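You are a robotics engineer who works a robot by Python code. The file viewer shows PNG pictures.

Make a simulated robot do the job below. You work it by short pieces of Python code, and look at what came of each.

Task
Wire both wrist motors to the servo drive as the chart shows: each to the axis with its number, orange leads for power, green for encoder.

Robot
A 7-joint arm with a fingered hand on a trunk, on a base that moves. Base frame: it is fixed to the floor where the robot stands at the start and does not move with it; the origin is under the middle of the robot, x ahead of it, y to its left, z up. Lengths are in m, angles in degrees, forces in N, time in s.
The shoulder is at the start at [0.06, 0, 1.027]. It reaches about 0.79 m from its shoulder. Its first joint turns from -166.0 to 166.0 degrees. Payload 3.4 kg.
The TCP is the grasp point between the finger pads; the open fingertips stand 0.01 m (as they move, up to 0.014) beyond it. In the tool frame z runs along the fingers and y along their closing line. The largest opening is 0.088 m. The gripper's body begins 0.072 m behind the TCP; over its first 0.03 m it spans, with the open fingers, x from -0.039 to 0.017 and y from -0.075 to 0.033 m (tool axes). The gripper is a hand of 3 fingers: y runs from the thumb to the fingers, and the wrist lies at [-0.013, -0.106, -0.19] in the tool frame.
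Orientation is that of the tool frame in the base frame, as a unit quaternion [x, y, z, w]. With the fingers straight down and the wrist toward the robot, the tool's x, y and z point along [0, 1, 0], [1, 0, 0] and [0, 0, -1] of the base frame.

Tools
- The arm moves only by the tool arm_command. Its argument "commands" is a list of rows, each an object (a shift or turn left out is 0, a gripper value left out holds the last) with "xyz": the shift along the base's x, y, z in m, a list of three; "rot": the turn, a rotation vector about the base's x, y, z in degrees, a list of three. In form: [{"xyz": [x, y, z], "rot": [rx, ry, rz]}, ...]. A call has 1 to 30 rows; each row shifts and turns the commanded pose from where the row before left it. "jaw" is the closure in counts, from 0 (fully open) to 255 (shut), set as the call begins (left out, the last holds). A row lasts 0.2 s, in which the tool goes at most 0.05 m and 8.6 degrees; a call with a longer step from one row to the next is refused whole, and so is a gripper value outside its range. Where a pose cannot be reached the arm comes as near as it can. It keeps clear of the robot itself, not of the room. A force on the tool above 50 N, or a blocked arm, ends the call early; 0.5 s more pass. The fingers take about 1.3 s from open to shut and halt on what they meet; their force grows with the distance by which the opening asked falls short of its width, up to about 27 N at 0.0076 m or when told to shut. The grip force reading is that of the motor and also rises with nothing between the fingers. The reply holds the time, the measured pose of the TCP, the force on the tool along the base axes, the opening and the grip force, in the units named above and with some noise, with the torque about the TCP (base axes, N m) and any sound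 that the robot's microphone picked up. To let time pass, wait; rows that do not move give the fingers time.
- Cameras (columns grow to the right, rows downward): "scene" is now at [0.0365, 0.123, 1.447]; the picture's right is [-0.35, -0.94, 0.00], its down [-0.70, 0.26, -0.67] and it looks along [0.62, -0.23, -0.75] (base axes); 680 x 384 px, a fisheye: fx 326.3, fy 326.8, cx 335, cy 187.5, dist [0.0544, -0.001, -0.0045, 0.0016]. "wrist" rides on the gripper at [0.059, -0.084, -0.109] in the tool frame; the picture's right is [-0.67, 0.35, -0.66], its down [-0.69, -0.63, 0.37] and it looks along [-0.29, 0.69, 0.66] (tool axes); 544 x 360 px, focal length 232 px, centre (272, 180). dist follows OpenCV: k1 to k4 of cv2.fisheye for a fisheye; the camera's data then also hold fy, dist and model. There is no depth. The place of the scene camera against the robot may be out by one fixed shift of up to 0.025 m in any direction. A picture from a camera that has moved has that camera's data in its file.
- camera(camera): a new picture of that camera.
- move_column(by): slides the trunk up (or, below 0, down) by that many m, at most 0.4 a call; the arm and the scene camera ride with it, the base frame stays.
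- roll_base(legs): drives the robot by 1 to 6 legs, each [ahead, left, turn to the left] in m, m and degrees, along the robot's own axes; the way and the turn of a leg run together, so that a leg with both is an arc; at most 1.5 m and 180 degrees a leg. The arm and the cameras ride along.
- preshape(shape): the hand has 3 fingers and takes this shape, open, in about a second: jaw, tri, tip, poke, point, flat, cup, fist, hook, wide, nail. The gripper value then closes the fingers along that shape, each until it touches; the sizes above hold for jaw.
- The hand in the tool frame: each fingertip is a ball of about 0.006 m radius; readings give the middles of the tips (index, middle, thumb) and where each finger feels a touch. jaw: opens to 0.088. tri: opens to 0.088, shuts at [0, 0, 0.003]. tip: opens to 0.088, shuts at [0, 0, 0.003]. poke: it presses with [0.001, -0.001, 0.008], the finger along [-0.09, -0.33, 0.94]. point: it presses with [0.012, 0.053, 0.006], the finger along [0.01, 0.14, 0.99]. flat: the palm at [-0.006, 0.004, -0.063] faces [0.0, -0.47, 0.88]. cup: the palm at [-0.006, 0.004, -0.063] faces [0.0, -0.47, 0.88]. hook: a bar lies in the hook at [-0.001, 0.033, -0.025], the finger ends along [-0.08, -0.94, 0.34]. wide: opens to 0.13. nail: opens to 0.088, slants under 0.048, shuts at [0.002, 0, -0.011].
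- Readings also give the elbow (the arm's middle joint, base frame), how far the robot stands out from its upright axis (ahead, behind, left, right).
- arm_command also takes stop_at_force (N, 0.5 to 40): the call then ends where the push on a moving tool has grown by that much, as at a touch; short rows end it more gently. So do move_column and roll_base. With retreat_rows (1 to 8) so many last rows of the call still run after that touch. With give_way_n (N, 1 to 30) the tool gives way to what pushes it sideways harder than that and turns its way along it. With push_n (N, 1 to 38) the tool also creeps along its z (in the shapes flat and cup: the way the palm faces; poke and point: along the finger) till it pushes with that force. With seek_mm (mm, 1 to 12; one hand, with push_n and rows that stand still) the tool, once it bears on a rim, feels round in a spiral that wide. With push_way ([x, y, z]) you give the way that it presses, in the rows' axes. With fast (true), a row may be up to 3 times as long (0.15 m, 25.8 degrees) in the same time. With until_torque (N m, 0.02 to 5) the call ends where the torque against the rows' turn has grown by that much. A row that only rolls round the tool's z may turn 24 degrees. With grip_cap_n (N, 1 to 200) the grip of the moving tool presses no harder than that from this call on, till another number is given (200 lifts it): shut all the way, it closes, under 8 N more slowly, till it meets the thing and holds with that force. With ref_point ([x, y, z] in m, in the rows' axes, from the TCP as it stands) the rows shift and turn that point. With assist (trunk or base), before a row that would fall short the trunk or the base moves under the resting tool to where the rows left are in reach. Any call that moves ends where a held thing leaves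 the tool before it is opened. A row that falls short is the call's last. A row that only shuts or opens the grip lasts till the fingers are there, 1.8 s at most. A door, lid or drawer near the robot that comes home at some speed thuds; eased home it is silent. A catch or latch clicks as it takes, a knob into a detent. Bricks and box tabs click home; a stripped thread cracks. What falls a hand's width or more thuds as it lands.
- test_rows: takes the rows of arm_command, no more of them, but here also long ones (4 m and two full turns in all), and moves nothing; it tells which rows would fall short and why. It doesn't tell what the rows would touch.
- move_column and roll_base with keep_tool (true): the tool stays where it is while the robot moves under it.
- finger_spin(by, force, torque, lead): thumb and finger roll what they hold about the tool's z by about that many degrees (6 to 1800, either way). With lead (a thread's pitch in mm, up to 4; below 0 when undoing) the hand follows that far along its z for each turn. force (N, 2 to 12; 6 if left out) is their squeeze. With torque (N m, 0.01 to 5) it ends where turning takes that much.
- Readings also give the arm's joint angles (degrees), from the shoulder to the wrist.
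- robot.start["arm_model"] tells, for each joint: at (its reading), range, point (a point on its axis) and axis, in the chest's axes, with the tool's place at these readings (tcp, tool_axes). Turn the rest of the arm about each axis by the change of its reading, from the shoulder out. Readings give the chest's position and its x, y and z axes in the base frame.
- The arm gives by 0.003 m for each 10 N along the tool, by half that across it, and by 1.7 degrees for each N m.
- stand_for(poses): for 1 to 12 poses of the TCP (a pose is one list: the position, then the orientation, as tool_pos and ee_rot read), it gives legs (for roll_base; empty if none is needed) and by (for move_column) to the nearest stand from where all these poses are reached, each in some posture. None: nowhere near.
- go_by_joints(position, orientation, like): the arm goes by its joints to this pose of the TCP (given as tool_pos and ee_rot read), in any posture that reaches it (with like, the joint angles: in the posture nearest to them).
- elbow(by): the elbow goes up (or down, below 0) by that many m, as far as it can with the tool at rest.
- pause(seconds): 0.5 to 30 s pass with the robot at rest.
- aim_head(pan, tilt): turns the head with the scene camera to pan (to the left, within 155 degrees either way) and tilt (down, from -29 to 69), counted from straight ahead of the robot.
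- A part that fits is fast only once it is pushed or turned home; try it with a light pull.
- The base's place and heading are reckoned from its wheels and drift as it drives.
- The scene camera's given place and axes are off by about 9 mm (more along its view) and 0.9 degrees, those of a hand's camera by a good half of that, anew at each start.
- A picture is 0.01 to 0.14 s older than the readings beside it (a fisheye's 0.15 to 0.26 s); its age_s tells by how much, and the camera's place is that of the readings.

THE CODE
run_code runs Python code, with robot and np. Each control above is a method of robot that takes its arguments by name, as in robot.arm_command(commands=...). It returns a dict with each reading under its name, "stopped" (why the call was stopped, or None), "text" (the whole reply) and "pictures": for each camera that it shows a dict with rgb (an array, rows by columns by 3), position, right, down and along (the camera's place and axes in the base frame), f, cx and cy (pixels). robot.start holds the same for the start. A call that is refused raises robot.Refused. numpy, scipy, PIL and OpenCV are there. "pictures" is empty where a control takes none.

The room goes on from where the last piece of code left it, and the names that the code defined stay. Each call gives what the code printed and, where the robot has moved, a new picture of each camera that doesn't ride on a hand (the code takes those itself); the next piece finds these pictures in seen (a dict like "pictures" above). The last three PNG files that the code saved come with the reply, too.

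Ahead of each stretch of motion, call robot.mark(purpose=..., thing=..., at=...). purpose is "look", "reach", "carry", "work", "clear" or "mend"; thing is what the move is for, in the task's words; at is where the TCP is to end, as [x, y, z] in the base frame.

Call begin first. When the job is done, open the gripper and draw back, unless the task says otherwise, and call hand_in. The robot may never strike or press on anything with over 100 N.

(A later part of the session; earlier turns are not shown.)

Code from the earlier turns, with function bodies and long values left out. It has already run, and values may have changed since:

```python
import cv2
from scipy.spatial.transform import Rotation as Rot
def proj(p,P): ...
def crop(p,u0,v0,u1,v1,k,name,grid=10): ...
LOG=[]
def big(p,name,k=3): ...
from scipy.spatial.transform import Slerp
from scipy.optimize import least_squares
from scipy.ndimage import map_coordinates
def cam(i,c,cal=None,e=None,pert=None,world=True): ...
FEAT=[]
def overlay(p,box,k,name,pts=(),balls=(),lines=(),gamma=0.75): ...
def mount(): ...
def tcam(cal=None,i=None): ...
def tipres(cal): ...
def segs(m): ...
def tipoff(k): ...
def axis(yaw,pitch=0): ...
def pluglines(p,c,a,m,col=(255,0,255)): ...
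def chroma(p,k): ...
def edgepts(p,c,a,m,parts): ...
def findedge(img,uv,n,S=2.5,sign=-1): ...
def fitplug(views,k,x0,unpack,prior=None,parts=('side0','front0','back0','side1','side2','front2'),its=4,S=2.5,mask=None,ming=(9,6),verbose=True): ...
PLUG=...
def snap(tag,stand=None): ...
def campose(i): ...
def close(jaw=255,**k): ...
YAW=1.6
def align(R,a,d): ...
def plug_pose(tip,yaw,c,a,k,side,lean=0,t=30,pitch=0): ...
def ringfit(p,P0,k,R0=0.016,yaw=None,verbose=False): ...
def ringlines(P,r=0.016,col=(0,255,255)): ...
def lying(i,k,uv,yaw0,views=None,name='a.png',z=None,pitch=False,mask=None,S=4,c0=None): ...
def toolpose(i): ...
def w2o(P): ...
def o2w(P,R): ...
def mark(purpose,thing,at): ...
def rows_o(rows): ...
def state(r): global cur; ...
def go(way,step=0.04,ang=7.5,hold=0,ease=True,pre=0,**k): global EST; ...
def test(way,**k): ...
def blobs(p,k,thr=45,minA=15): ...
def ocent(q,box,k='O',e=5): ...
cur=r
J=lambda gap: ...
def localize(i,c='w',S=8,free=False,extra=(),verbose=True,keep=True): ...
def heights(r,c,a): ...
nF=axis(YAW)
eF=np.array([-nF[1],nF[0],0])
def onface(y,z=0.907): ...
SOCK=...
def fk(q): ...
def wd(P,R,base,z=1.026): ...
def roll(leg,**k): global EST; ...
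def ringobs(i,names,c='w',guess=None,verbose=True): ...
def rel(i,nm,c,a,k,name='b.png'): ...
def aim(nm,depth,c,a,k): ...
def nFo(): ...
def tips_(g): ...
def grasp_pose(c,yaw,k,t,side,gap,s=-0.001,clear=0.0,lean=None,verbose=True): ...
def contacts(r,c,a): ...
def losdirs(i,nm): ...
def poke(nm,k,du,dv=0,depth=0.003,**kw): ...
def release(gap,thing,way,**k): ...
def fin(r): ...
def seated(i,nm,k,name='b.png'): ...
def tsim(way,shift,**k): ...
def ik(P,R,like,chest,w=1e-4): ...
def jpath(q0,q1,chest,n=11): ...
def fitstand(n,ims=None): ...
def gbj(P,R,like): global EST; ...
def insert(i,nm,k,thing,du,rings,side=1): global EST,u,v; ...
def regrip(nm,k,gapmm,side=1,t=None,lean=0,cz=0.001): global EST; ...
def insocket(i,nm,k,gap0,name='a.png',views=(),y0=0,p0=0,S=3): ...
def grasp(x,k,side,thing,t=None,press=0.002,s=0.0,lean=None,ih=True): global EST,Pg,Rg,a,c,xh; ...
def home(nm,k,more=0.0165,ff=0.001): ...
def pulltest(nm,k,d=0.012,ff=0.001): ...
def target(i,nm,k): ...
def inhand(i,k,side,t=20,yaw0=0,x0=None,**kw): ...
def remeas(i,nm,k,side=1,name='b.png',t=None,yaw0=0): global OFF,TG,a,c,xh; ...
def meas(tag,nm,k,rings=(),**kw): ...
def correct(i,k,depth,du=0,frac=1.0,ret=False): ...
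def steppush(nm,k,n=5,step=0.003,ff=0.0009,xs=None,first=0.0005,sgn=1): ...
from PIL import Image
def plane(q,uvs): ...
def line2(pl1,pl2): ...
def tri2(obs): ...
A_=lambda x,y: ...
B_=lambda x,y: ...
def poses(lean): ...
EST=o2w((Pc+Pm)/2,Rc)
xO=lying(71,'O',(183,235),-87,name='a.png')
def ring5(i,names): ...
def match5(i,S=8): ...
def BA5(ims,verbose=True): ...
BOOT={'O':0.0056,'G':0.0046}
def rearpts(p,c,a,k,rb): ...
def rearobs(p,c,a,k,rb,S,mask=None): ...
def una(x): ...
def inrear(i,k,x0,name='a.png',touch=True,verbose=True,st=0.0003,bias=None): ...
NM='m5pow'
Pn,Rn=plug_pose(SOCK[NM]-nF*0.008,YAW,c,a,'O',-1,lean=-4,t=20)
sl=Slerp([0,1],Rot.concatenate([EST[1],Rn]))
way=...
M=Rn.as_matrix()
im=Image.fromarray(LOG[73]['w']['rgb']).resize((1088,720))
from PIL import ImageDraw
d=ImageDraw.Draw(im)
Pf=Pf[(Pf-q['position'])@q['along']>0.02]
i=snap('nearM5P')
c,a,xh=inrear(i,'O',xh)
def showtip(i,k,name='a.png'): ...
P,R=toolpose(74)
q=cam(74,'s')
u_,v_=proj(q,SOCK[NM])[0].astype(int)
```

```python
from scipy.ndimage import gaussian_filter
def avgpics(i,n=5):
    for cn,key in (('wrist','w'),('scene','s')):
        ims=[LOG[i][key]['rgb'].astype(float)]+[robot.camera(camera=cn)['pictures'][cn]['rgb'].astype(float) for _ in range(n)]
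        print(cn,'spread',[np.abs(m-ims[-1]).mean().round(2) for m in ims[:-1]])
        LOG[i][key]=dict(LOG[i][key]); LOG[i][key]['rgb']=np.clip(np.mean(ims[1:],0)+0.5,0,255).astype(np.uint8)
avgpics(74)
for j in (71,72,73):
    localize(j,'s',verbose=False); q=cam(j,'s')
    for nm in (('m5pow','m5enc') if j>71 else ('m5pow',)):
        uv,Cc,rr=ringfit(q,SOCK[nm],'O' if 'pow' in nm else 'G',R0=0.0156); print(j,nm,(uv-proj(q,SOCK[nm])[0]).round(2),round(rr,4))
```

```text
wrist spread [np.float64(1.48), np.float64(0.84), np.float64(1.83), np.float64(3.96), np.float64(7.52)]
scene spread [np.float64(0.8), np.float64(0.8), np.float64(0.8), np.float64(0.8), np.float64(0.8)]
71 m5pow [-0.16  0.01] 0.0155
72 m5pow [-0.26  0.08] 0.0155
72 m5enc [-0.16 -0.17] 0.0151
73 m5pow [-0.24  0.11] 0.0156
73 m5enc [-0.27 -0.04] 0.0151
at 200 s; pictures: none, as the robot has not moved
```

```python
SOFF=np.array([-0.22,0.0])
def scenefit(i,k,Cw,Aw,name=None,verbose=True):
    """photometric fit of the coloured body in the head picture: returns its sideways shift (m) and turn (deg) about the line of sight"""
    q=cam(i,'s'); m=PLUG[k]; h=m['L']/2; r=m['r']; uc=proj(q,Cw)[0]; u0,v0=np.round(uc-11).astype(int); N=23; ss=4
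    g=(np.arange(N*ss)+0.5)/ss-0.5; UU,VV=np.meshgrid(u0+g-SOFF[0],v0+g-SOFF[1]); K=np.array([[q['f'],0,q['cx']],[0,q['fy'],q['cy']],[0,0,1]])
    xy=cv2.fisheye.undistortPoints(np.stack([UU,VV],-1).reshape(-1,1,2),K,np.array(q['dist']))[:,0]; D=xy[:,:1]*q['right']+xy[:,1:]*q['down']+q['along']; D/=np.linalg.norm(D,axis=1,keepdims=True)
    los=Cw-q['position']; px=np.linalg.norm(los)/q['f']/ss; los/=np.linalg.norm(los); sv=np.cross(los,Aw); sv/=np.linalg.norm(sv); sv*=np.sign(sv@eF)
    ch=chroma(q,k)[v0:v0+N,u0:u0+N]; from scipy.special import expit
    def cyl(C,A,s0,s1,rad):
        o=q['position']-C; da=D@A; oa=o@A; Dp=D-da[:,None]*A; op=o-oa*A; t=-(Dp@op)/(Dp*Dp).sum(1); ta,tb=(s0-oa)/da,(s1-oa)/da
        t=np.clip(t,np.minimum(ta,tb),np.maximum(ta,tb)); return expit((rad-np.linalg.norm(op+t[:,None]*Dp,axis=1))/(px*0.4))
    def model(x):
        C=Cw+sv*x[0]+Aw*x[2]; A=Aw+sv*np.radians(x[1]); A/=np.linalg.norm(A)
        B=cyl(C,A,-h,h,r)*(1-cyl(C,A,-h-0.010,-h,BOOT[k]*0.95)); ds=lambda M:gaussian_filter(M.reshape(N*ss,N*ss),x[3]*ss).reshape(N,ss,N,ss).mean((1,3))
        rear=cyl(C,A,-h,-h+1e-5,r)*B; cab=cyl(C,A,-h-0.03,-h-0.009,0.008)
        return ds(B),ds(rear),ds(cab)
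    B0,_,cab=model(np.array([0,0,0,1.0])); W=(gaussian_filter(B0,1.5)>0.03)&(cab<0.25)
    def res(x,full=False):
        B,rear,_=model(x); M=np.stack([B[W],rear[W],np.ones(W.sum())],1); co=np.linalg.lstsq(M,ch[W],rcond=None)[0]
        if full: return (B*co[0]+rear*co[1]+co[2])*W
        return np.r_[(M@co-ch[W])/4,x[1]/4,x[2]/0.003]
    f=least_squares(res,[0,0,0,1.0],x_scale=[1e-3,1,1e-3,.3],diff_step=None); x=f.x
    if verbose: print('scene: left mm',round(x[0]*1000,2),'turn',round(x[1],1),'along',round(x[2]*1000,1),'blur',round(x[3],2),'rms',np.sqrt(np.mean(f.fun**2)).round(2),'sd',np.sqrt(np.diag(np.linalg.pinv(f.jac.T@f.jac))).round(4),'sv',sv.round(2))
    if name: Image.fromarray(np.clip(np.hstack([ch*W,res(x,True),ch*W-res(x,True)+60])*2,0,255).astype(np.uint8)).resize((N*48,N*16),Image.NEAREST).save(name)
    return x,sv
localize(74); localize(74,'s'); c,a,xh=inrear(74,'O',xh,name=None); showtip(74,'O',None)
P,R=toolpose(74); xs_,sv=scenefit(74,'O',P+R.apply(c),R.apply(a),'a.png')
# check of the method on plugs whose pose is known (seated ones)
for nm,k in (('a5pow','O'),('a5enc','G'),('m6pow','O'),('m6enc','G')):
    SOFF0=SOFF.copy(); SOFF=np.zeros(2); scenefit(74,k,SOCK[nm]-nF*(tipoff(k)-0.0125),nF); SOFF=SOFF0
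crop(cam(74,'w'),225,180,305,260,12,'b.png')
```

```text
loc 74 w n 52 med 0.15 [-0.3793 -0.0179  0.4166] [ 0.0568 -0.0805  0.016 ]
loc 74 s n 95 med 0.22 [-0.9323  1.1626  0.2209] [ 0.0658  0.0416 -0.0609]
n 41 rms 0.63 x [ 0.0007 -0.0009  0.0002 18.6828 -2.8767  0.005  -0.2119] sd [0.0002 0.0002 0.0003 0.5455 0.5834 0.0001 0.0973] tip [-35.6  -2.8  12.5]
depth,left,up [-9.59 -1.77  1.36] u,v [2.16 0.56] yaw,pitch [-2.  -0.1] u [ 0.02 -0.61  0.79]
scene: left mm -0.64 turn -1.6 along -2.6 blur 1.58 rms 1.5 sd [0.0001 0.3965 0.0002 0.0406] sv [ 0.01  0.94 -0.35]
scene: left mm 2.35 turn 1.3 along 5.3 blur 2.08 rms 3.65 sd [0.     0.3874 0.0002 0.0371] sv [-0.03  0.94  0.35]
scene: left mm 1.94 turn -5.4 along 8.2 blur 2.65 rms 2.13 sd [0.0001 1.2662 0.0006 0.1351] sv [-0.03  0.97  0.25]
scene: left mm 1.38 turn 2.9 along 3.2 blur 1.93 rms 3.78 sd [0.     0.3833 0.0001 0.0352] sv [-0.02  0.76  0.65]
scene: left mm 1.5 turn 1.1 along 6.1 blur 2.07 rms 2.01 sd [0.0001 1.0431 0.0004 0.1088] sv [-0.02  0.8   0.6 ]
at 200 s; pictures: a.png, b.png
```

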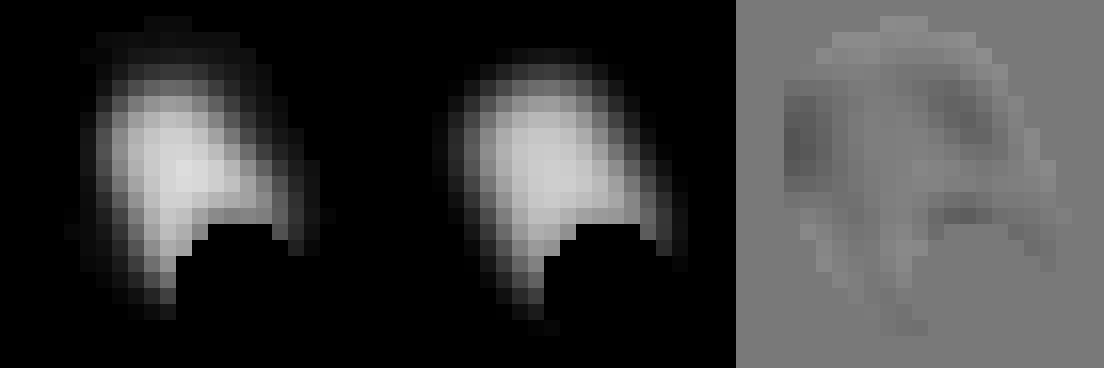

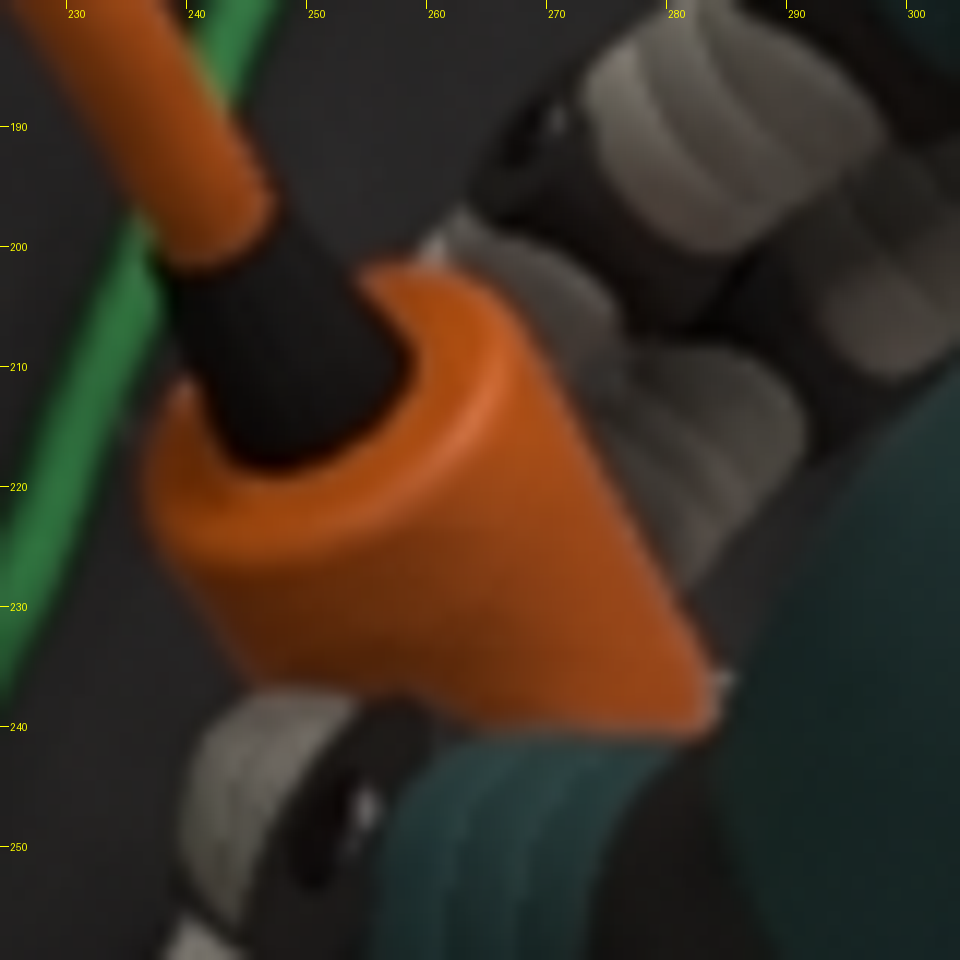

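```python
def rmeas(tag,k,ub=0.0,name='a.png'):
    """wrist picture -> pin offset; ub = known bias of the fit along the line of sight (m at the tip)"""
    global c,a,xh,TG
    i=snap(tag) if isinstance(tag,str) else tag
    if isinstance(tag,str) and NM.startswith('m5'): match5(i,S=5)
    localize(i,verbose=False); c,a,xh=inrear(i,k,xh,name=None); P,R=toolpose(i); u,v=losdirs(i,NM)
    a=a-R.inv().apply(u)*ub/tipoff(k); a/=np.linalg.norm(a); TG=SOCK[NM]; showtip(i,k,name); return i
rmeas(74,'O',ub=0.0009,name=None)
Pc_,Rc_=correct(74,'O',-0.002)
mark('work','orange plug into MOTOR 5 power',Pc_+nF*0.0145)
r=go([(Pc_-nF*0.003,Rc_),(Pc_,Rc_)],step=0.004,ease=False,hold=1)
i=rmeas('lined','O',ub=0.0009); print(cur['touch'])
```

```text
n 41 rms 0.63 x [ 0.0007 -0.0009  0.0002 18.6629 -2.8954  0.005  -0.2087] sd [0.0002 0.0002 0.0003 0.5444 0.583  0.0001 0.0969] tip [-35.6  -2.8  12.5]
depth,left,up [-9.58 -1.23  0.67] u,v [1.28 0.56] yaw,pitch [-1.2 -1.2] u [ 0.02 -0.61  0.79]
{'stopped': None, 'clock': 200.4, 'tool_pos': [0.8881, -0.6578, 0.905], 'ft_force': [-0.3, -0.1, 0.2], 'wrist_torque': [0.01, 0.0, -0.03], 'finger_gap': 0.0166, 'grasp_force': 12.1, 'joint angles': [18.8, 56.0, 1.4, 49.5, 38.1, 74.5, -128.9]}
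   ['fingertips: [[0.0061, 0.0135, 0.0031], [-0.009, 0.0137, 0.0024], [0.0011, -0.0146, 0.0014]]', 'touch: [[0.0052, 0.0102, 0.0022], [-0.0093, 0.0097, 0.0032], [0.0011, -0.0124, 0.002]]']
snap 75 lined
n 42 rms 0.65 x [ 0.0008 -0.001   0.     18.2419 -4.0501  0.0052 -0.2413] sd [0.0002 0.0002 0.0003 0.5578 0.5776 0.0002 0.0904] tip [-35.5  -3.7  12. ]
depth,left,up [-1.05 -0.67  0.39] u,v [0.73 0.27] yaw,pitch [-1.2  0.6] u [ 0.02 -0.63  0.77]
[[0.0052, 0.0102, 0.0022], [-0.0093, 0.0097, 0.0032], [0.0011, -0.0124, 0.002]]
at 200 s; pictures: scene, a.png
```

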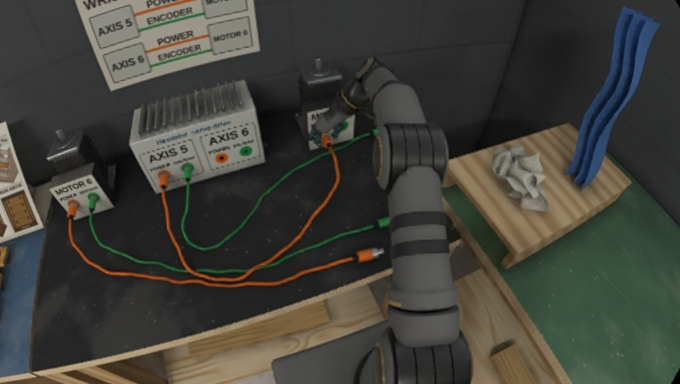

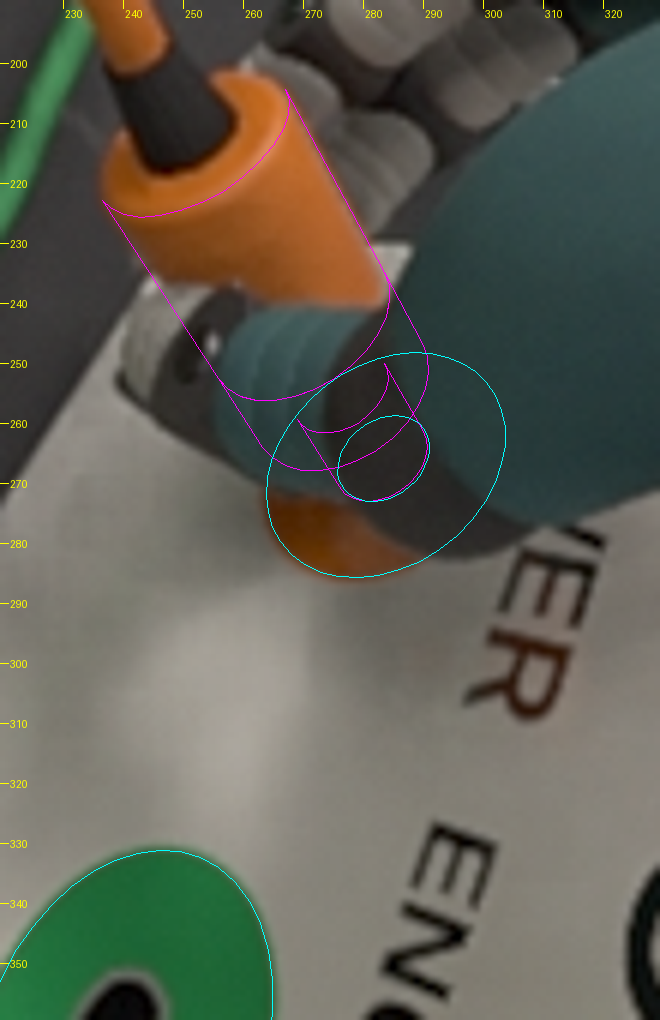

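```python
u,v=losdirs(i,NM)
r=go([(EST[0]+nF*0.0038-u*0.0002-v*0.00015,EST[1])],step=0.002,ease=False,hold=2); print(np.round(fin(r),1))
i=rmeas('poke','O',ub=0.0009); print(cur['touch'])
```

```text
{'stopped': None, 'clock': 201.3, 'tool_pos': [0.8904, -0.6586, 0.9056], 'ft_force': [-2.4, 0.4, -0.3], 'wrist_torque': [-0.02, -0.03, -0.03], 'finger_gap': 0.0167, 'grasp_force': 11.6, 'joint angles': [18.6, 57.2, 1.3, 47.5, 37.9, 75.1, -128.2]}
   ['mean force: [-0.9, -0.1, 0.13]', 'fingertips: [[0.0061, 0.0135, 0.0031], [-0.009, 0.0137, 0.0024], [0.0011, -0.0146, 0.0014]]', 'touch: [[0.0053, 0.0095, 0.0025], [-0.0084, 0.0098, 0.0027], [0.0012, -0.0104, 0.0022]]']
[ 0.9 -0.1  0.1]
snap 76 poke
n 43 rms 0.74 x [ 0.001  -0.0003  0.0008 16.6638 -4.4908  0.005  -0.1845] sd [0.0002 0.0002 0.0003 0.5545 0.5675 0.0002 0.0916] tip [-35.7  -3.3  11.8]
depth,left,up [ 2.2  -0.31  0.66] u,v [ 0.7  -0.18] yaw,pitch [-1.6  2.3] u [ 0.02 -0.63  0.77]
[[0.0053, 0.0095, 0.0025], [-0.0084, 0.0098, 0.0027], [0.0012, -0.0104, 0.0022]]
at 201 s; pictures: scene, a.png
```

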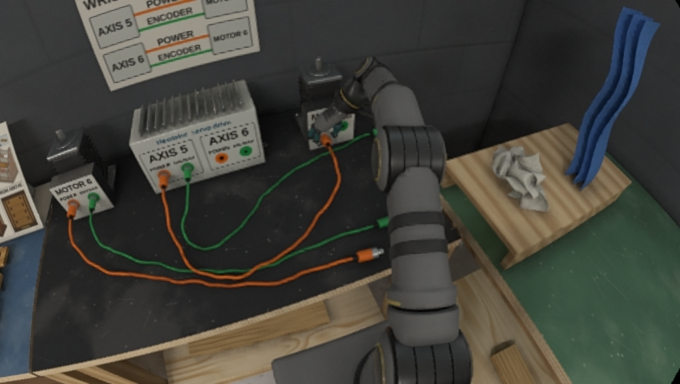

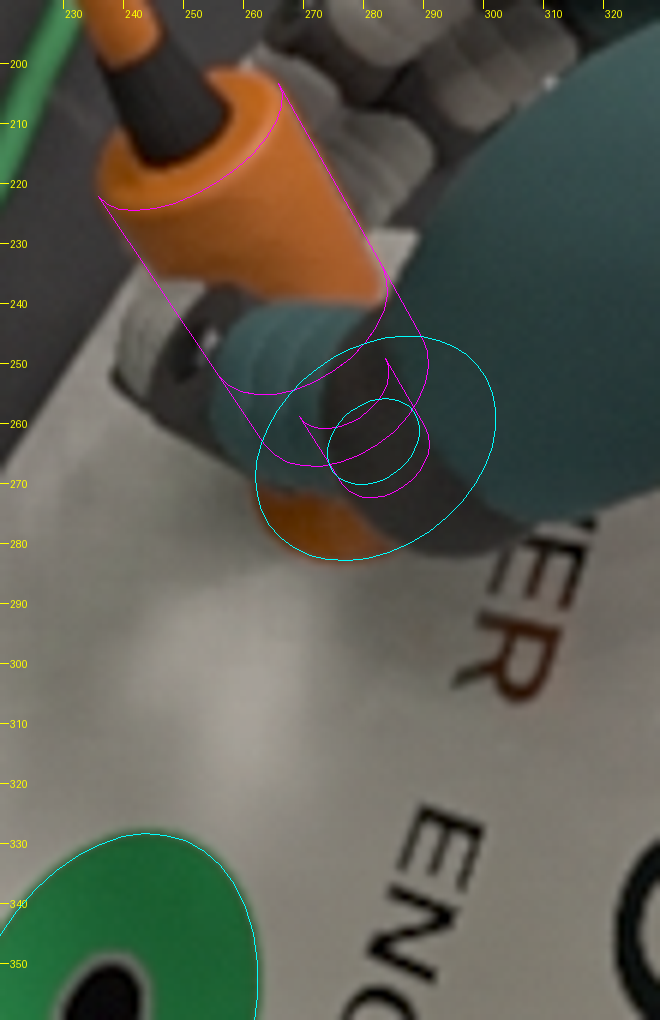

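```python
r=go([(EST[0]+nF*0.0025,EST[1])],step=0.0025,ease=False,hold=3); print(np.round(fin(r),1))
i=rmeas('poke','O',ub=0.0009); print(cur['touch'])
```

```text
{'stopped': None, 'clock': 202.5, 'tool_pos': [0.8924, -0.6566, 0.9056], 'ft_force': [-4.3, -0.2, -0.3], 'wrist_torque': [0.01, -0.04, -0.02], 'finger_gap': 0.0167, 'grasp_force': 12.1, 'joint angles': [18.5, 57.9, 1.3, 46.3, 37.8, 75.4, -127.8]}
   ['mean force: [-3.17, 0.02, -0.27]', 'fingertips: [[0.0061, 0.0135, 0.0031], [-0.009, 0.0137, 0.0024], [0.0022, -0.0151, 0.002]]', 'touch: [[0.005, 0.0098, 0.0018], [-0.0089, 0.0109, 0.0033], [0.0023, -0.0112, 0.0017]]']
[ 3.2  0.1 -0.3]
snap 77 poke
n 43 rms 0.8 x [ 0.0018 -0.0003  0.0004 17.2493 -4.4935  0.0048 -0.2421] sd [0.0002 0.0002 0.0003 0.6021 0.5996 0.0002 0.0919] tip [-34.7  -3.4  11.7]
depth,left,up [2.88 0.11 0.26] u,v [ 0.13 -0.25] yaw,pitch [-1.6  1.7] u [ 0.02 -0.63  0.78]
[[0.005, 0.0098, 0.0018], [-0.0089, 0.0109, 0.0033], [0.0023, -0.0112, 0.0017]]
at 203 s; pictures: scene, a.png
```

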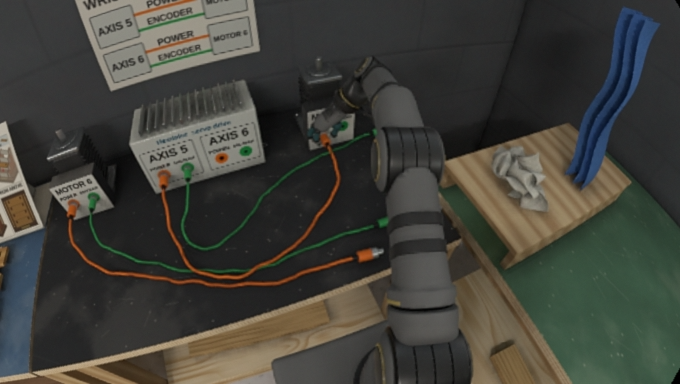

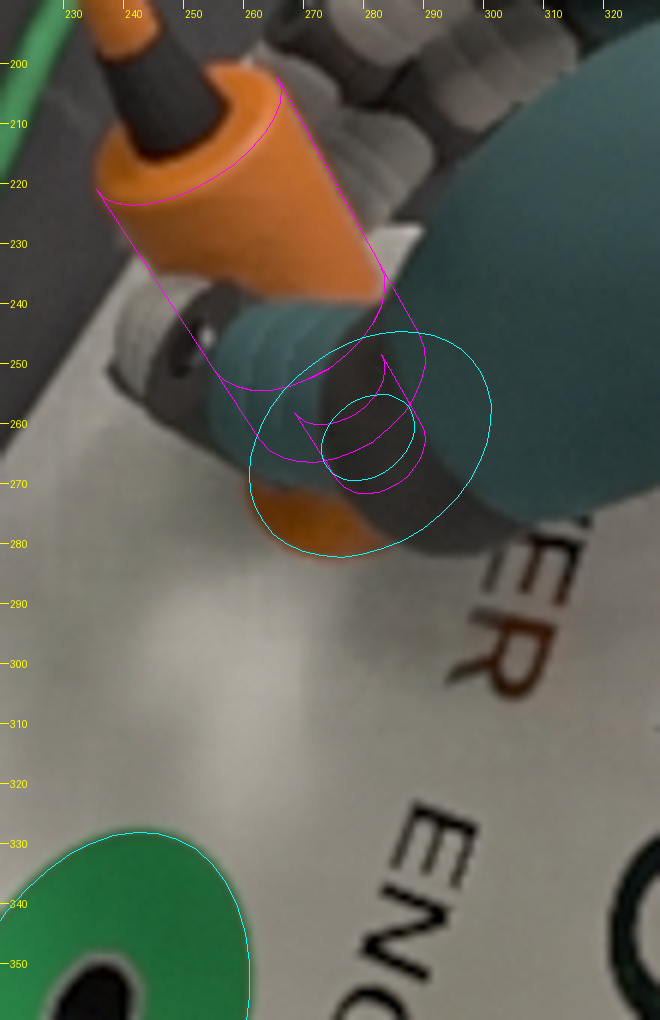

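```python
for j,nm,k in ((25,'a5enc','G'),(26,'a5enc','G'),(28,'a5enc','G'),(37,'a5pow','O'),(44,'m6enc','G'),(55,'m6pow','O'),(56,'m6pow','O'),(57,'m6pow','O'),(59,'m6pow','O'),(60,'m6pow','O')):
    c_,a_,x_=inhand(j,k,1,t=20,yaw0=0,name=None,verbose=False); P,R=toolpose(j); d=P+R.apply(c_+a_*tipoff(k))-SOCK[nm]; u_,v_=losdirs(j,nm); rd=LOG[j]['r']
    print(j,nm,'depth,u,v',(np.array([d@nF,d@u_,d@v_])*1000).round(1),'left,up',(np.array([d@eF,d[2]])*1000).round(1),'F',rd.get('mean force'),rd['ft_force'],'T',rd['wrist_torque'],x_.round(4))
for j in (74,75,76,77):
    print(j); c_,a_,x_=inrear(j,'O',xh,name=None,touch=False); P,R=toolpose(j); print('   rear centre',((P+R.apply(c_-a_*0.01385)-SOCK[NM])*1000).round(1),'tool',((P-SOCK[NM])*1000).round(1))
print(cur['text'])
```

```text
25 a5enc depth,u,v [-0.3 -0.6  0.5] left,up [-0.7 -0.4] F [-4.39, -0.16, -0.08] [-5.4, -0.7, -0.8] T [0.01, 0.02, -0.02] [-0.0027 -0.0024  0.0025 19.5308  2.0787]
26 a5enc depth,u,v [-0.3 -1.   0.3] left,up [-0.7 -0.8] F [-9.04, -0.3, 1.0] [-9.2, 0.0, 0.8] T [0.01, 0.03, 0.01] [-0.0037 -0.0023  0.0031 20.0227  0.0248]
28 a5enc depth,u,v [ 2.8  2.2 -0.1] left,up [1.1 2. ] F [-1.29, -0.4, 0.28] [-2.1, -0.6, 0.3] T [0.04, -0.03, -0.05] [-0.0018 -0.0021  0.0032 17.3244  3.9855]
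37 a5pow depth,u,v [1.3 0.3 0.2] left,up [-0.1  0.3] F [-0.91, -0.51, -0.42] [-1.4, 0.0, -0.6] T [-0.01, 0.0, -0.03] [-0.0012 -0.0047  0.0022 20.7767 -0.8835]
44 m6enc depth,u,v [1.8 0.1 0.6] left,up [-0.5  0.4] F [-2.66, -0.24, -0.4] [-2.6, 0.3, 0.3] T [0.0, 0.03, 0.0] [-0.0007 -0.0016  0.0041 19.8987 -0.1344]
55 m6pow depth,u,v [-8.   0.5 -0.1] left,up [0.3 0.4] F None [0.2, -1.0, 0.3] T [-0.02, 0.0, 0.04] [-0.0014 -0.0021  0.0029 20.0762 -1.6648]
56 m6pow depth,u,v [-1.3  0.1  0.5] left,up [-0.3  0.4] F [-8.56, -1.0, -1.71] [-9.2, -1.1, -1.9] T [0.0, -0.01, -0.01] [-0.0042 -0.0022  0.0021 20.1468 -3.1086]
57 m6pow depth,u,v [-1.5 -0.2  1.1] left,up [-1.1  0.4] F [-8.71, -0.17, -1.74] [-9.9, -0.4, -1.1] T [-0.01, 0.01, 0.03] [-0.0039 -0.0026  0.0018 19.1385 -2.0355]
59 m6pow depth,u,v [-2.1  1.  -0.1] left,up [0.6 0.8] F None [-0.2, -0.1, -0.1] T [-0.05, -0.01, 0.03] [-0.0003 -0.0024  0.0031 17.7443  2.6247]
60 m6pow depth,u,v [ 1.2 -0.7  0. ] left,up [-0.4 -0.6] F [-0.88, -0.81, -0.29] [-0.8, -0.9, -0.6] T [-0.01, 0.01, 0.05] [-0.0009 -0.0023  0.0031 19.0559  1.8186]
74
n 40 rms 0.56 x [-0.0006  0.0008  0.0027 18.0902 -3.6361  0.0053  0.1968] sd [0.0012 0.0019 0.0026 0.6194 0.6861 0.0003 0.3807] tip [-37.   -1.6  14.6]
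   rear centre [-59.8   0.1  -0.8] tool [-47.4  -0.9   1.8]
75
n 40 rms 0.51 x [-0.0004  0.0006  0.0024 17.9444 -4.2958  0.0054  0.114 ] sd [0.0012 0.0019 0.0026 0.6514 0.6968 0.0003 0.38  ] tip [-36.8  -2.2  14.2]
   rear centre [-51.4   0.8  -2.4] tool [-38.7   0.1   0.2]
76
n 40 rms 0.6 x [-0.0003  0.0012  0.0031 15.6237 -5.7721  0.0054  0.1945] sd [0.0012 0.0019 0.0027 0.636  0.6569 0.0003 0.3815] tip [-37.   -2.7  13.3]
   rear centre [-48.1   1.7  -3.7] tool [-35.5   0.1   0.2]
77
n 41 rms 0.61 x [ 0.0003  0.0014  0.0031 15.6404 -6.3472  0.0054  0.2232] sd [0.0012 0.0019 0.0027 0.6282 0.6638 0.0003 0.382 ] tip [-36.4  -2.9  13.3]
   rear centre [-47.    2.6  -4.1] tool [-33.9   0.7   0.1]
clock: 202.5
tool_pos: [0.8924, -0.6566, 0.9056]
ee_rot: [-0.038, 0.984, -0.028, 0.172]
ft_force: [-4.3, -0.2, -0.3]
mean force: [-3.17, 0.02, -0.27]
wrist_torque: [0.01, -0.04, -0.02]
finger_gap: 0.0167
grasp_force: 12.1
shape: jaw
fingertips: [[0.0061, 0.0135, 0.0031], [-0.009, 0.0137, 0.0024], [0.0022, -0.0151, 0.002]]
touch: [[0.005, 0.0098, 0.0018], [-0.0089, 0.0109, 0.0033], [0.0023, -0.0112, 0.0017]]
joint angles: [18.5, 57.9, 1.3, 46.3, 37.8, 75.4, -127.8]
elbow: [0.5498, -0.6627, 1.1381]
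joints allow a turn about the tool's z of: [80.0, -10.0]
trunk travel left (down, up): [-0.501, 0.089]
robot x, y, heading: [0.2641, -0.5913, 0.8]
stands out: [0.646, 0.275, 0.268, 0.269]
chest position: [0.2619, -0.5927, 1.0275]
chest axes: [[0.9999, 0.015, 0.0003], [-0.015, 0.9999, -0.0002], [-0.0003, 0.0002, 1.0]]
head pan, tilt: [-20.2, 48.3]
at 203 s; pictures: none, as the robot has not moved
```

```python
def rearworld(q,k,C,A,free=('ax',),mask=None):
    los=C-q['position']; uu=-(los-A*(los@A)); uu/=np.linalg.norm(uu); vv=np.cross(A,uu); x=np.array([0,0,0,0,BOOT[k],0.])
    def un(x):
        A_=A+vv*np.radians(x[2])+uu*np.radians(x[3]); A_/=np.linalg.norm(A_); return C+A*x[0]+vv*x[1]+(A_-A)*0.01385,A_
    for S in (4,3,2,1.5,1.5):
        ob=rearobs(q,*un(x),k,x[4],S,mask); J_=[o[0] for o in ob]; U=np.array([o[1] for o in ob]); NN=np.array([o[2] for o in ob])
        def res(x):
            d=(((proj(q,rearpts(q,*un(x),k,x[4])[0][J_])-U)*NN).sum(1)+x[5])/0.25; return np.r_[np.sign(d)*np.sqrt(2*np.log1p(d*d/2)),(x[4]-BOOT[k])/0.0005,x[5]/0.5,x[3]/(8 if 'uu' in free else 0.01)]
        x=least_squares(res,x,x_scale=[1e-3,1e-3,1,1,1e-3,1]).x
    print('n',len(ob),'axial,v mm',(x[:2]*1000).round(2),'turn v,u',x[2:4].round(2),'rb',x[4].round(4),'bias',x[5].round(2)); return x
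for j in (71,72):
    xl=lying(j,'O',None,xO[3],c0=xO[:3],name=None); 
    for fr in (('ax',),('uu',)): rearworld(cam(j,'w'),'O',xl[:3],axis(xl[3]),fr,mask=(lambda uv:uv[1]>243) if j==72 else None)
for fr in (('ax',),('uu',)): rearworld(cam(70,'w'),'O',SOCK['m6pow']-nF*(tipoff('O')-0.0125),nF,fr)
for j in (74,75,76,77):
    print(j,end=' '); rearworld(cam(j,'w'),'O',SOCK[NM]-nF*tipoff('O')+nF*(-0.008 if j==74 else 0),nF,('uu',),mask=lambda uv:uv[1]>234)
```

```text
n 63 rms 0.52 sd [0.0003 0.0003 0.0004 0.3346 0.2782]
lying O [  0.8432  -0.7885   0.8619 -85.4399   0.0137]
n 57 axial,v mm [ 0.55 -0.02] turn v,u [0.18 0.  ] rb 0.0045 bias 0.02
n 57 axial,v mm [ 0.43 -0.03] turn v,u [0.22 2.54] rb 0.0048 bias -0.02
n 37 rms 0.61 sd [0.0003 0.0003 0.0004 0.4949 0.2986]
lying O [  0.8435  -0.7892   0.8618 -85.9917  -0.06  ]
n 48 axial,v mm [0.12 0.04] turn v,u [-0.28  0.  ] rb 0.0047 bias -0.01
n 48 axial,v mm [-0.09  0.04] turn v,u [-0.17  3.19] rb 0.0051 bias -0.05
n 57 axial,v mm [-0.2  -1.03] turn v,u [1.34 0.  ] rb 0.0043 bias -0.37
n 55 axial,v mm [-0.77 -1.09] turn v,u [1.69 5.79] rb 0.0047 bias -0.46
74 n 44 axial,v mm [-0.75 -0.94] turn v,u [1.84 2.01] rb 0.0052 bias -0.0
75 n 44 axial,v mm [-1.52 -0.22] turn v,u [0.62 2.35] rb 0.005 bias -0.35
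76 n 45 axial,v mm [0.78 0.  ] turn v,u [0.14 5.08] rb 0.0049 bias -0.47
77 n 46 axial,v mm [ 1.28 -0.48] turn v,u [0.64 5.68] rb 0.0048 bias -0.56
at 203 s; pictures: none, as the robot has not moved
```

```python
ims=[]
for j in (73,74,75,76,77):
    q=dict(cam(j,'w')); I=q['rgb'].astype(float); ref=I[212:222,258:264,0].mean(); q['rgb']=np.clip(255*(I/ref*0.7)**0.8,0,255).astype(np.uint8)
    im=crop(q,230,190,290,250,8,'t.png'); d=ImageDraw.Draw(im)
    for g in range(0,480,80): d.line([(g+4,0),(g+4,480)],fill=(0,120,255)); d.line([(0,g+4),(480,g+4)],fill=(0,120,255))
    ims.append(np.array(im))
Image.fromarray(np.vstack([np.hstack(ims[:3]),np.hstack(ims[3:]+[ims[0]*0])])).save('a.png')
# profile along the plug's axis through the rear face: boot end, boot base, rear rim
for j in (73,74,75,76,77):
    I=cam(j,'w')['rgb'].astype(float); print(j,end=' ')
    for p0,dv in (((241.5,195.),(0.53,0.85)),((256,195.),(0.5,0.866)),((232,212.),(0.55,0.83))):
        dv=np.array(dv); t=np.arange(0,36,0.1); pr=sum(map_coordinates(I[...,0],(np.array(p0)+t[:,None]*dv+o*np.array([-dv[1],dv[0]])).T[::-1],order=3) for o in (-1,0,1))/3; g=np.gradient(pr,t)
        pk=[(round(t[m],1),int(g[m])) for m in range(3,len(t)-3) if abs(g[m])>7 and abs(g[m])==np.abs(g[max(0,m-12):m+13]).max()]
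        print([(float(a_),b_) for a_,b_ in pk],end=' | ')
    print()
```

```text
73 [(6.6, -54), (25.7, 48), (30.2, 15), (33.0, -10)] | [(6.8, 42), (10.5, 11)] | [(7.8, 23), (17.0, 7), (21.3, -9), (30.6, -10)] | 
74 [(6.1, -52), (25.0, 69), (32.6, -17)] | [(6.5, 53), (9.6, 8), (16.8, 8), (20.7, -13)] | [(7.8, 15), (11.6, 9), (17.7, -12), (30.0, 12), (35.6, -48)] | 
75 [(6.0, -51), (24.9, 72), (28.8, 7), (32.4, -18)] | [(6.4, 51), (18.0, 10), (20.8, -13)] | [(7.3, 15), (12.3, 7), (16.3, -11), (30.1, 11), (32.7, 21), (35.4, -51)] | 
76 [(4.0, -55), (23.1, 66), (26.9, 8), (29.6, -16)] | [(6.3, 55), (16.3, 7), (18.9, -12)] | [(6.9, 15), (11.4, 10), (15.8, -9), (29.2, 11), (34.7, -46)] | 
77 [(2.8, -52), (22.1, 72), (25.7, 10), (28.4, -17)] | [(5.8, 66), (14.3, 7), (17.8, -13)] | [(6.1, 16), (10.4, 7), (14.6, -10), (28.2, 15), (31.6, 13), (34.0, -54)] |
at 203 s; pictures: t.png, a.png
```

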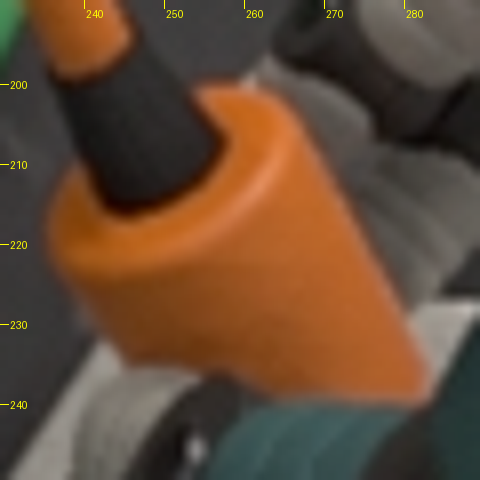

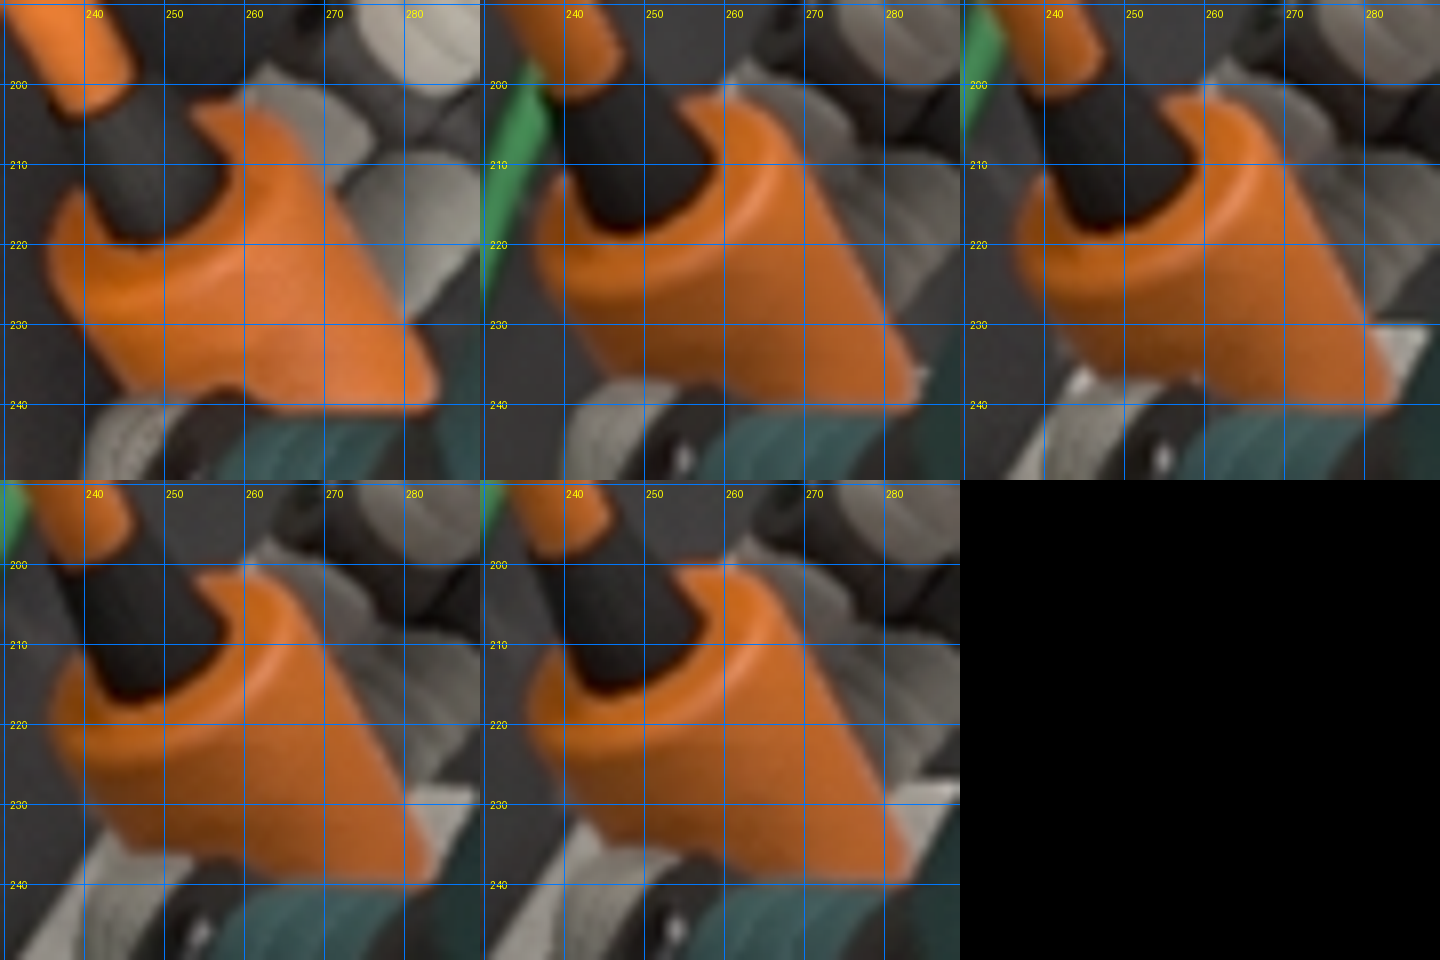

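```python
u,v=losdirs(i,NM)
r=go([(EST[0]+u*0.0016,EST[1]),(EST[0]+u*0.002+nF*0.0015,EST[1])],step=0.0017,ease=False,hold=3); print(np.round(fin(r),1))
i=rmeas('feed','O',ub=0.0009); print(cur['touch'])
xr=rearworld(cam(i,'w'),'O',SOCK[NM]-nF*tipoff('O')+nF*0.003,nF,('uu',),mask=lambda uv:uv[1]>234)
```

```text
{'stopped': None, 'clock': 203.6, 'tool_pos': [0.8941, -0.6571, 0.907], 'ft_force': [-4.7, 0.8, -0.7], 'wrist_torque': [-0.01, 0.03, 0.05], 'finger_gap': 0.0168, 'grasp_force': 12.1, 'joint angles': [18.6, 58.3, 1.3, 45.1, 37.7, 76.2, -127.4]}
   ['mean force: [-4.3, 0.79, -0.46]', 'fingertips: [[0.0061, 0.0135, 0.0031], [-0.009, 0.0137, 0.0024], [0.0022, -0.0151, 0.002]]', 'touch: [[0.0059, 0.0097, 0.0019], [-0.0094, 0.0104, 0.0031], [0.0009, -0.0109, 0.002]]']
[ 4.3  0.9 -0.5]
snap 78 feed
n 43 rms 0.7 x [ 0.0015 -0.0003  0.0004 20.0877 -3.4618  0.005  -0.266 ] sd [0.0002 0.0002 0.0003 0.5651 0.5899 0.0001 0.0903] tip [-34.4  -2.6  13.6]
depth,left,up [ 3.78 -0.03  0.45] u,v [ 0.37 -0.26] yaw,pitch [-0.7 -1.3] u [ 0.02 -0.63  0.78]
[[0.0059, 0.0097, 0.0019], [-0.0094, 0.0104, 0.0031], [0.0009, -0.0109, 0.002]]
n 46 axial,v mm [ 1.17 -1.57] turn v,u [1.79 1.83] rb 0.0051 bias -0.19
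at 204 s; pictures: scene, a.png
```

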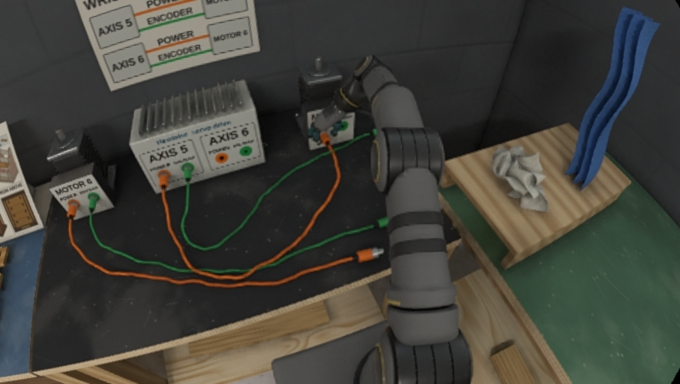

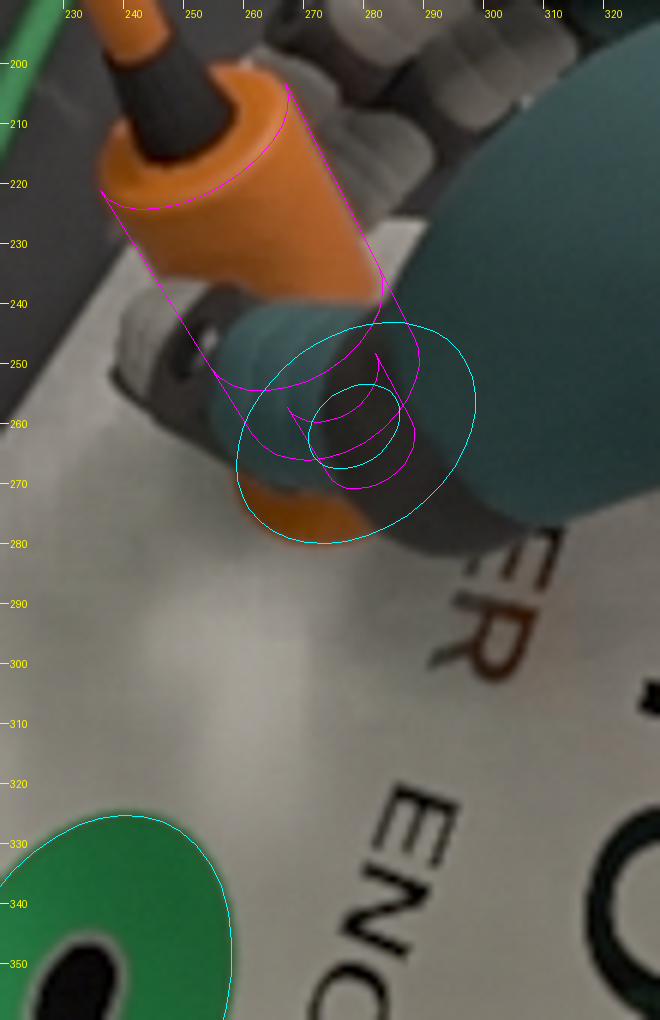

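```python
def cen(i,k):
    P,R=toolpose(i); d=P+R.apply(c)-SOCK[NM]; o=np.array([d@nF+tipoff(k),d@eF,d[2]]); print('   centre: depth,left,up',(o*1000).round(1),'c',(c*1000).round(1)); return o
def rstep(k,o,step=0.003,ff=0.0009,ub=0.0009,bias=-0.0003,rot=0.0,**kw):
    lat=np.clip(bias-o[1],-0.0015,0.0015)-ff; up_=np.clip(-o[2]*0.7,-0.001,0.001)
    r=go([(EST[0]+nF*step+eF*lat+[0,0,up_],Rot.from_euler('z',rot,degrees=True)*EST[1])],step=0.0025,ease=False,hold=2,**kw); f=fin(r); print('F',np.round(f,1))
    i=rmeas('step',k,ub=ub); return cen(i,k),f,('snap' in r['text']),i
o=cen(78,'O')
o,f,sn,i=rstep('O',o,ff=0.0003,rot=1.5,jaw=255,grip_cap_n=19)
```

```text
centre: depth,left,up [3.8 0.4 1.4] c [ 1.5 -0.3  0.4]
{'stopped': None, 'clock': 204.6, 'tool_pos': [0.8961, -0.6577, 0.905], 'ft_force': [-5.8, -0.3, -0.1], 'wrist_torque': [0.0, 0.02, 0.0], 'finger_gap': 0.0155, 'grasp_force': 19.4, 'joint angles': [18.6, 61.0, 1.4, 40.7, 37.3, 78.5, -127.5]}
   ['mean force: [-6.54, 0.66, -0.56]', 'fingertips: [[0.005, 0.0132, 0.0029], [-0.009, 0.0137, 0.0024], [0.0009, -0.0141, 0.002]]', 'touch: [[0.0053, 0.0127, 0.0028], [-0.0094, 0.0099, 0.0033], [0.0008, -0.0108, 0.0022]]']
F [ 6.5  0.9 -0.6]
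snap 79 step
n 42 rms 0.77 x [ 0.0005  0.0006  0.0009 16.7366 -6.6604  0.0053 -0.0524] sd [0.0002 0.0002 0.0003 0.5529 0.6092 0.0002 0.0944] tip [-36.   -3.9  11.9]
depth,left,up [ 7.53 -1.35  1.35] u,v [1.91 0.15] yaw,pitch [-2.1  2.3] u [ 0.02 -0.65  0.76]
   centre: depth,left,up [ 7.6  0.1 -0.2] c [0.5 0.6 0.9]
at 205 s; pictures: scene, a.png
```

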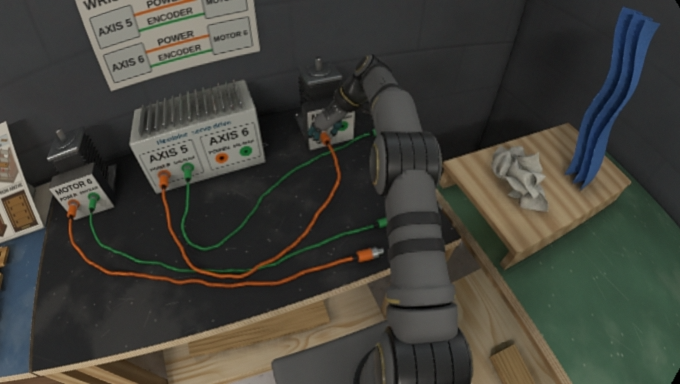

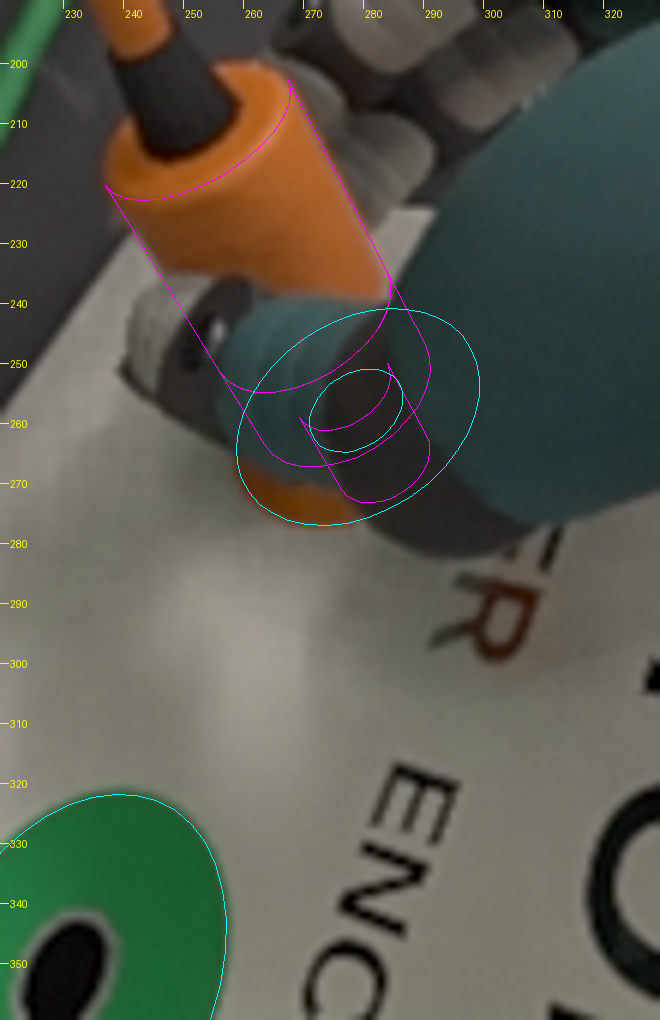

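```python
o[1]-=0.0003
for it in range(3):
    o,f,sn,i=rstep('O',o,ff=0.0006,rot=0.8 if it==0 else 0)
    if sn or f[0]>17: break
```

```text
{'stopped': None, 'clock': 205.4, 'tool_pos': [0.8967, -0.6595, 0.907], 'ft_force': [-10.6, 0.8, -0.8], 'wrist_torque': [0.02, 0.0, 0.06], 'finger_gap': 0.0155, 'grasp_force': 19.7, 'joint angles': [18.6, 62.8, 1.5, 37.3, 37.0, 80.3, -127.4]}
   ['mean force: [-9.57, 0.64, -0.97]', 'fingertips: [[0.005, 0.0132, 0.0039], [-0.009, 0.0137, 0.0024], [0.0009, -0.0141, 0.002]]', 'touch: [[0.0052, 0.0116, 0.0025], [-0.0094, 0.0109, 0.0027], [0.001, -0.011, 0.0017]]']
F [ 9.5  1.  -1. ]
snap 80 step
n 44 rms 0.65 x [ 0.0016  0.0005  0.0001 19.0059 -4.484   0.0051 -0.2629] sd [0.0002 0.0002 0.0003 0.5373 0.5567 0.0002 0.0863] tip [-34.6  -2.5  12.5]
depth,left,up [ 7.55 -0.25  0.91] u,v [ 0.85 -0.42] yaw,pitch [0.9 0. ] u [ 0.02 -0.66  0.75]
   centre: depth,left,up [ 7.6 -0.9  0.9] c [1.6 0.5 0.1]
{'stopped': None, 'clock': 206.3, 'tool_pos': [0.9004, -0.6583, 0.905], 'ft_force': [-10.5, 1.6, -0.2], 'wrist_torque': [0.0, 0.01, 0.04], 'finger_gap': 0.0156, 'grasp_force': 19.1, 'joint angles': [18.5, 64.8, 1.4, 34.0, 36.9, 81.4, -126.6]}
   ['mean force: [-10.91, 1.34, -0.57]', 'fingertips: [[0.005, 0.0132, 0.0039], [-0.009, 0.0137, 0.0024], [0.0009, -0.0141, 0.002]]', 'touch: [[0.0046, 0.0122, 0.0032], [-0.0091, 0.0112, 0.0034], [0.0009, -0.011, 0.0015]]', 'heard: snap']
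F [10.9  1.7 -0.6]
snap 81 step
n 44 rms 0.71 x [ 0.0014  0.0007  0.0003 17.624  -4.896   0.0051 -0.3038] sd [0.0002 0.0002 0.0003 0.5406 0.566  0.0002 0.088 ] tip [-35.   -2.6  11.9]
depth,left,up [11.39 -0.16  0.76] u,v [ 0.68 -0.39] yaw,pitch [0.7 1.4] u [ 0.02 -0.66  0.75]
   centre: depth,left,up [11.4 -0.6 -0.2] c [1.4 0.7 0.3]
at 207 s; pictures: scene, a.png
```

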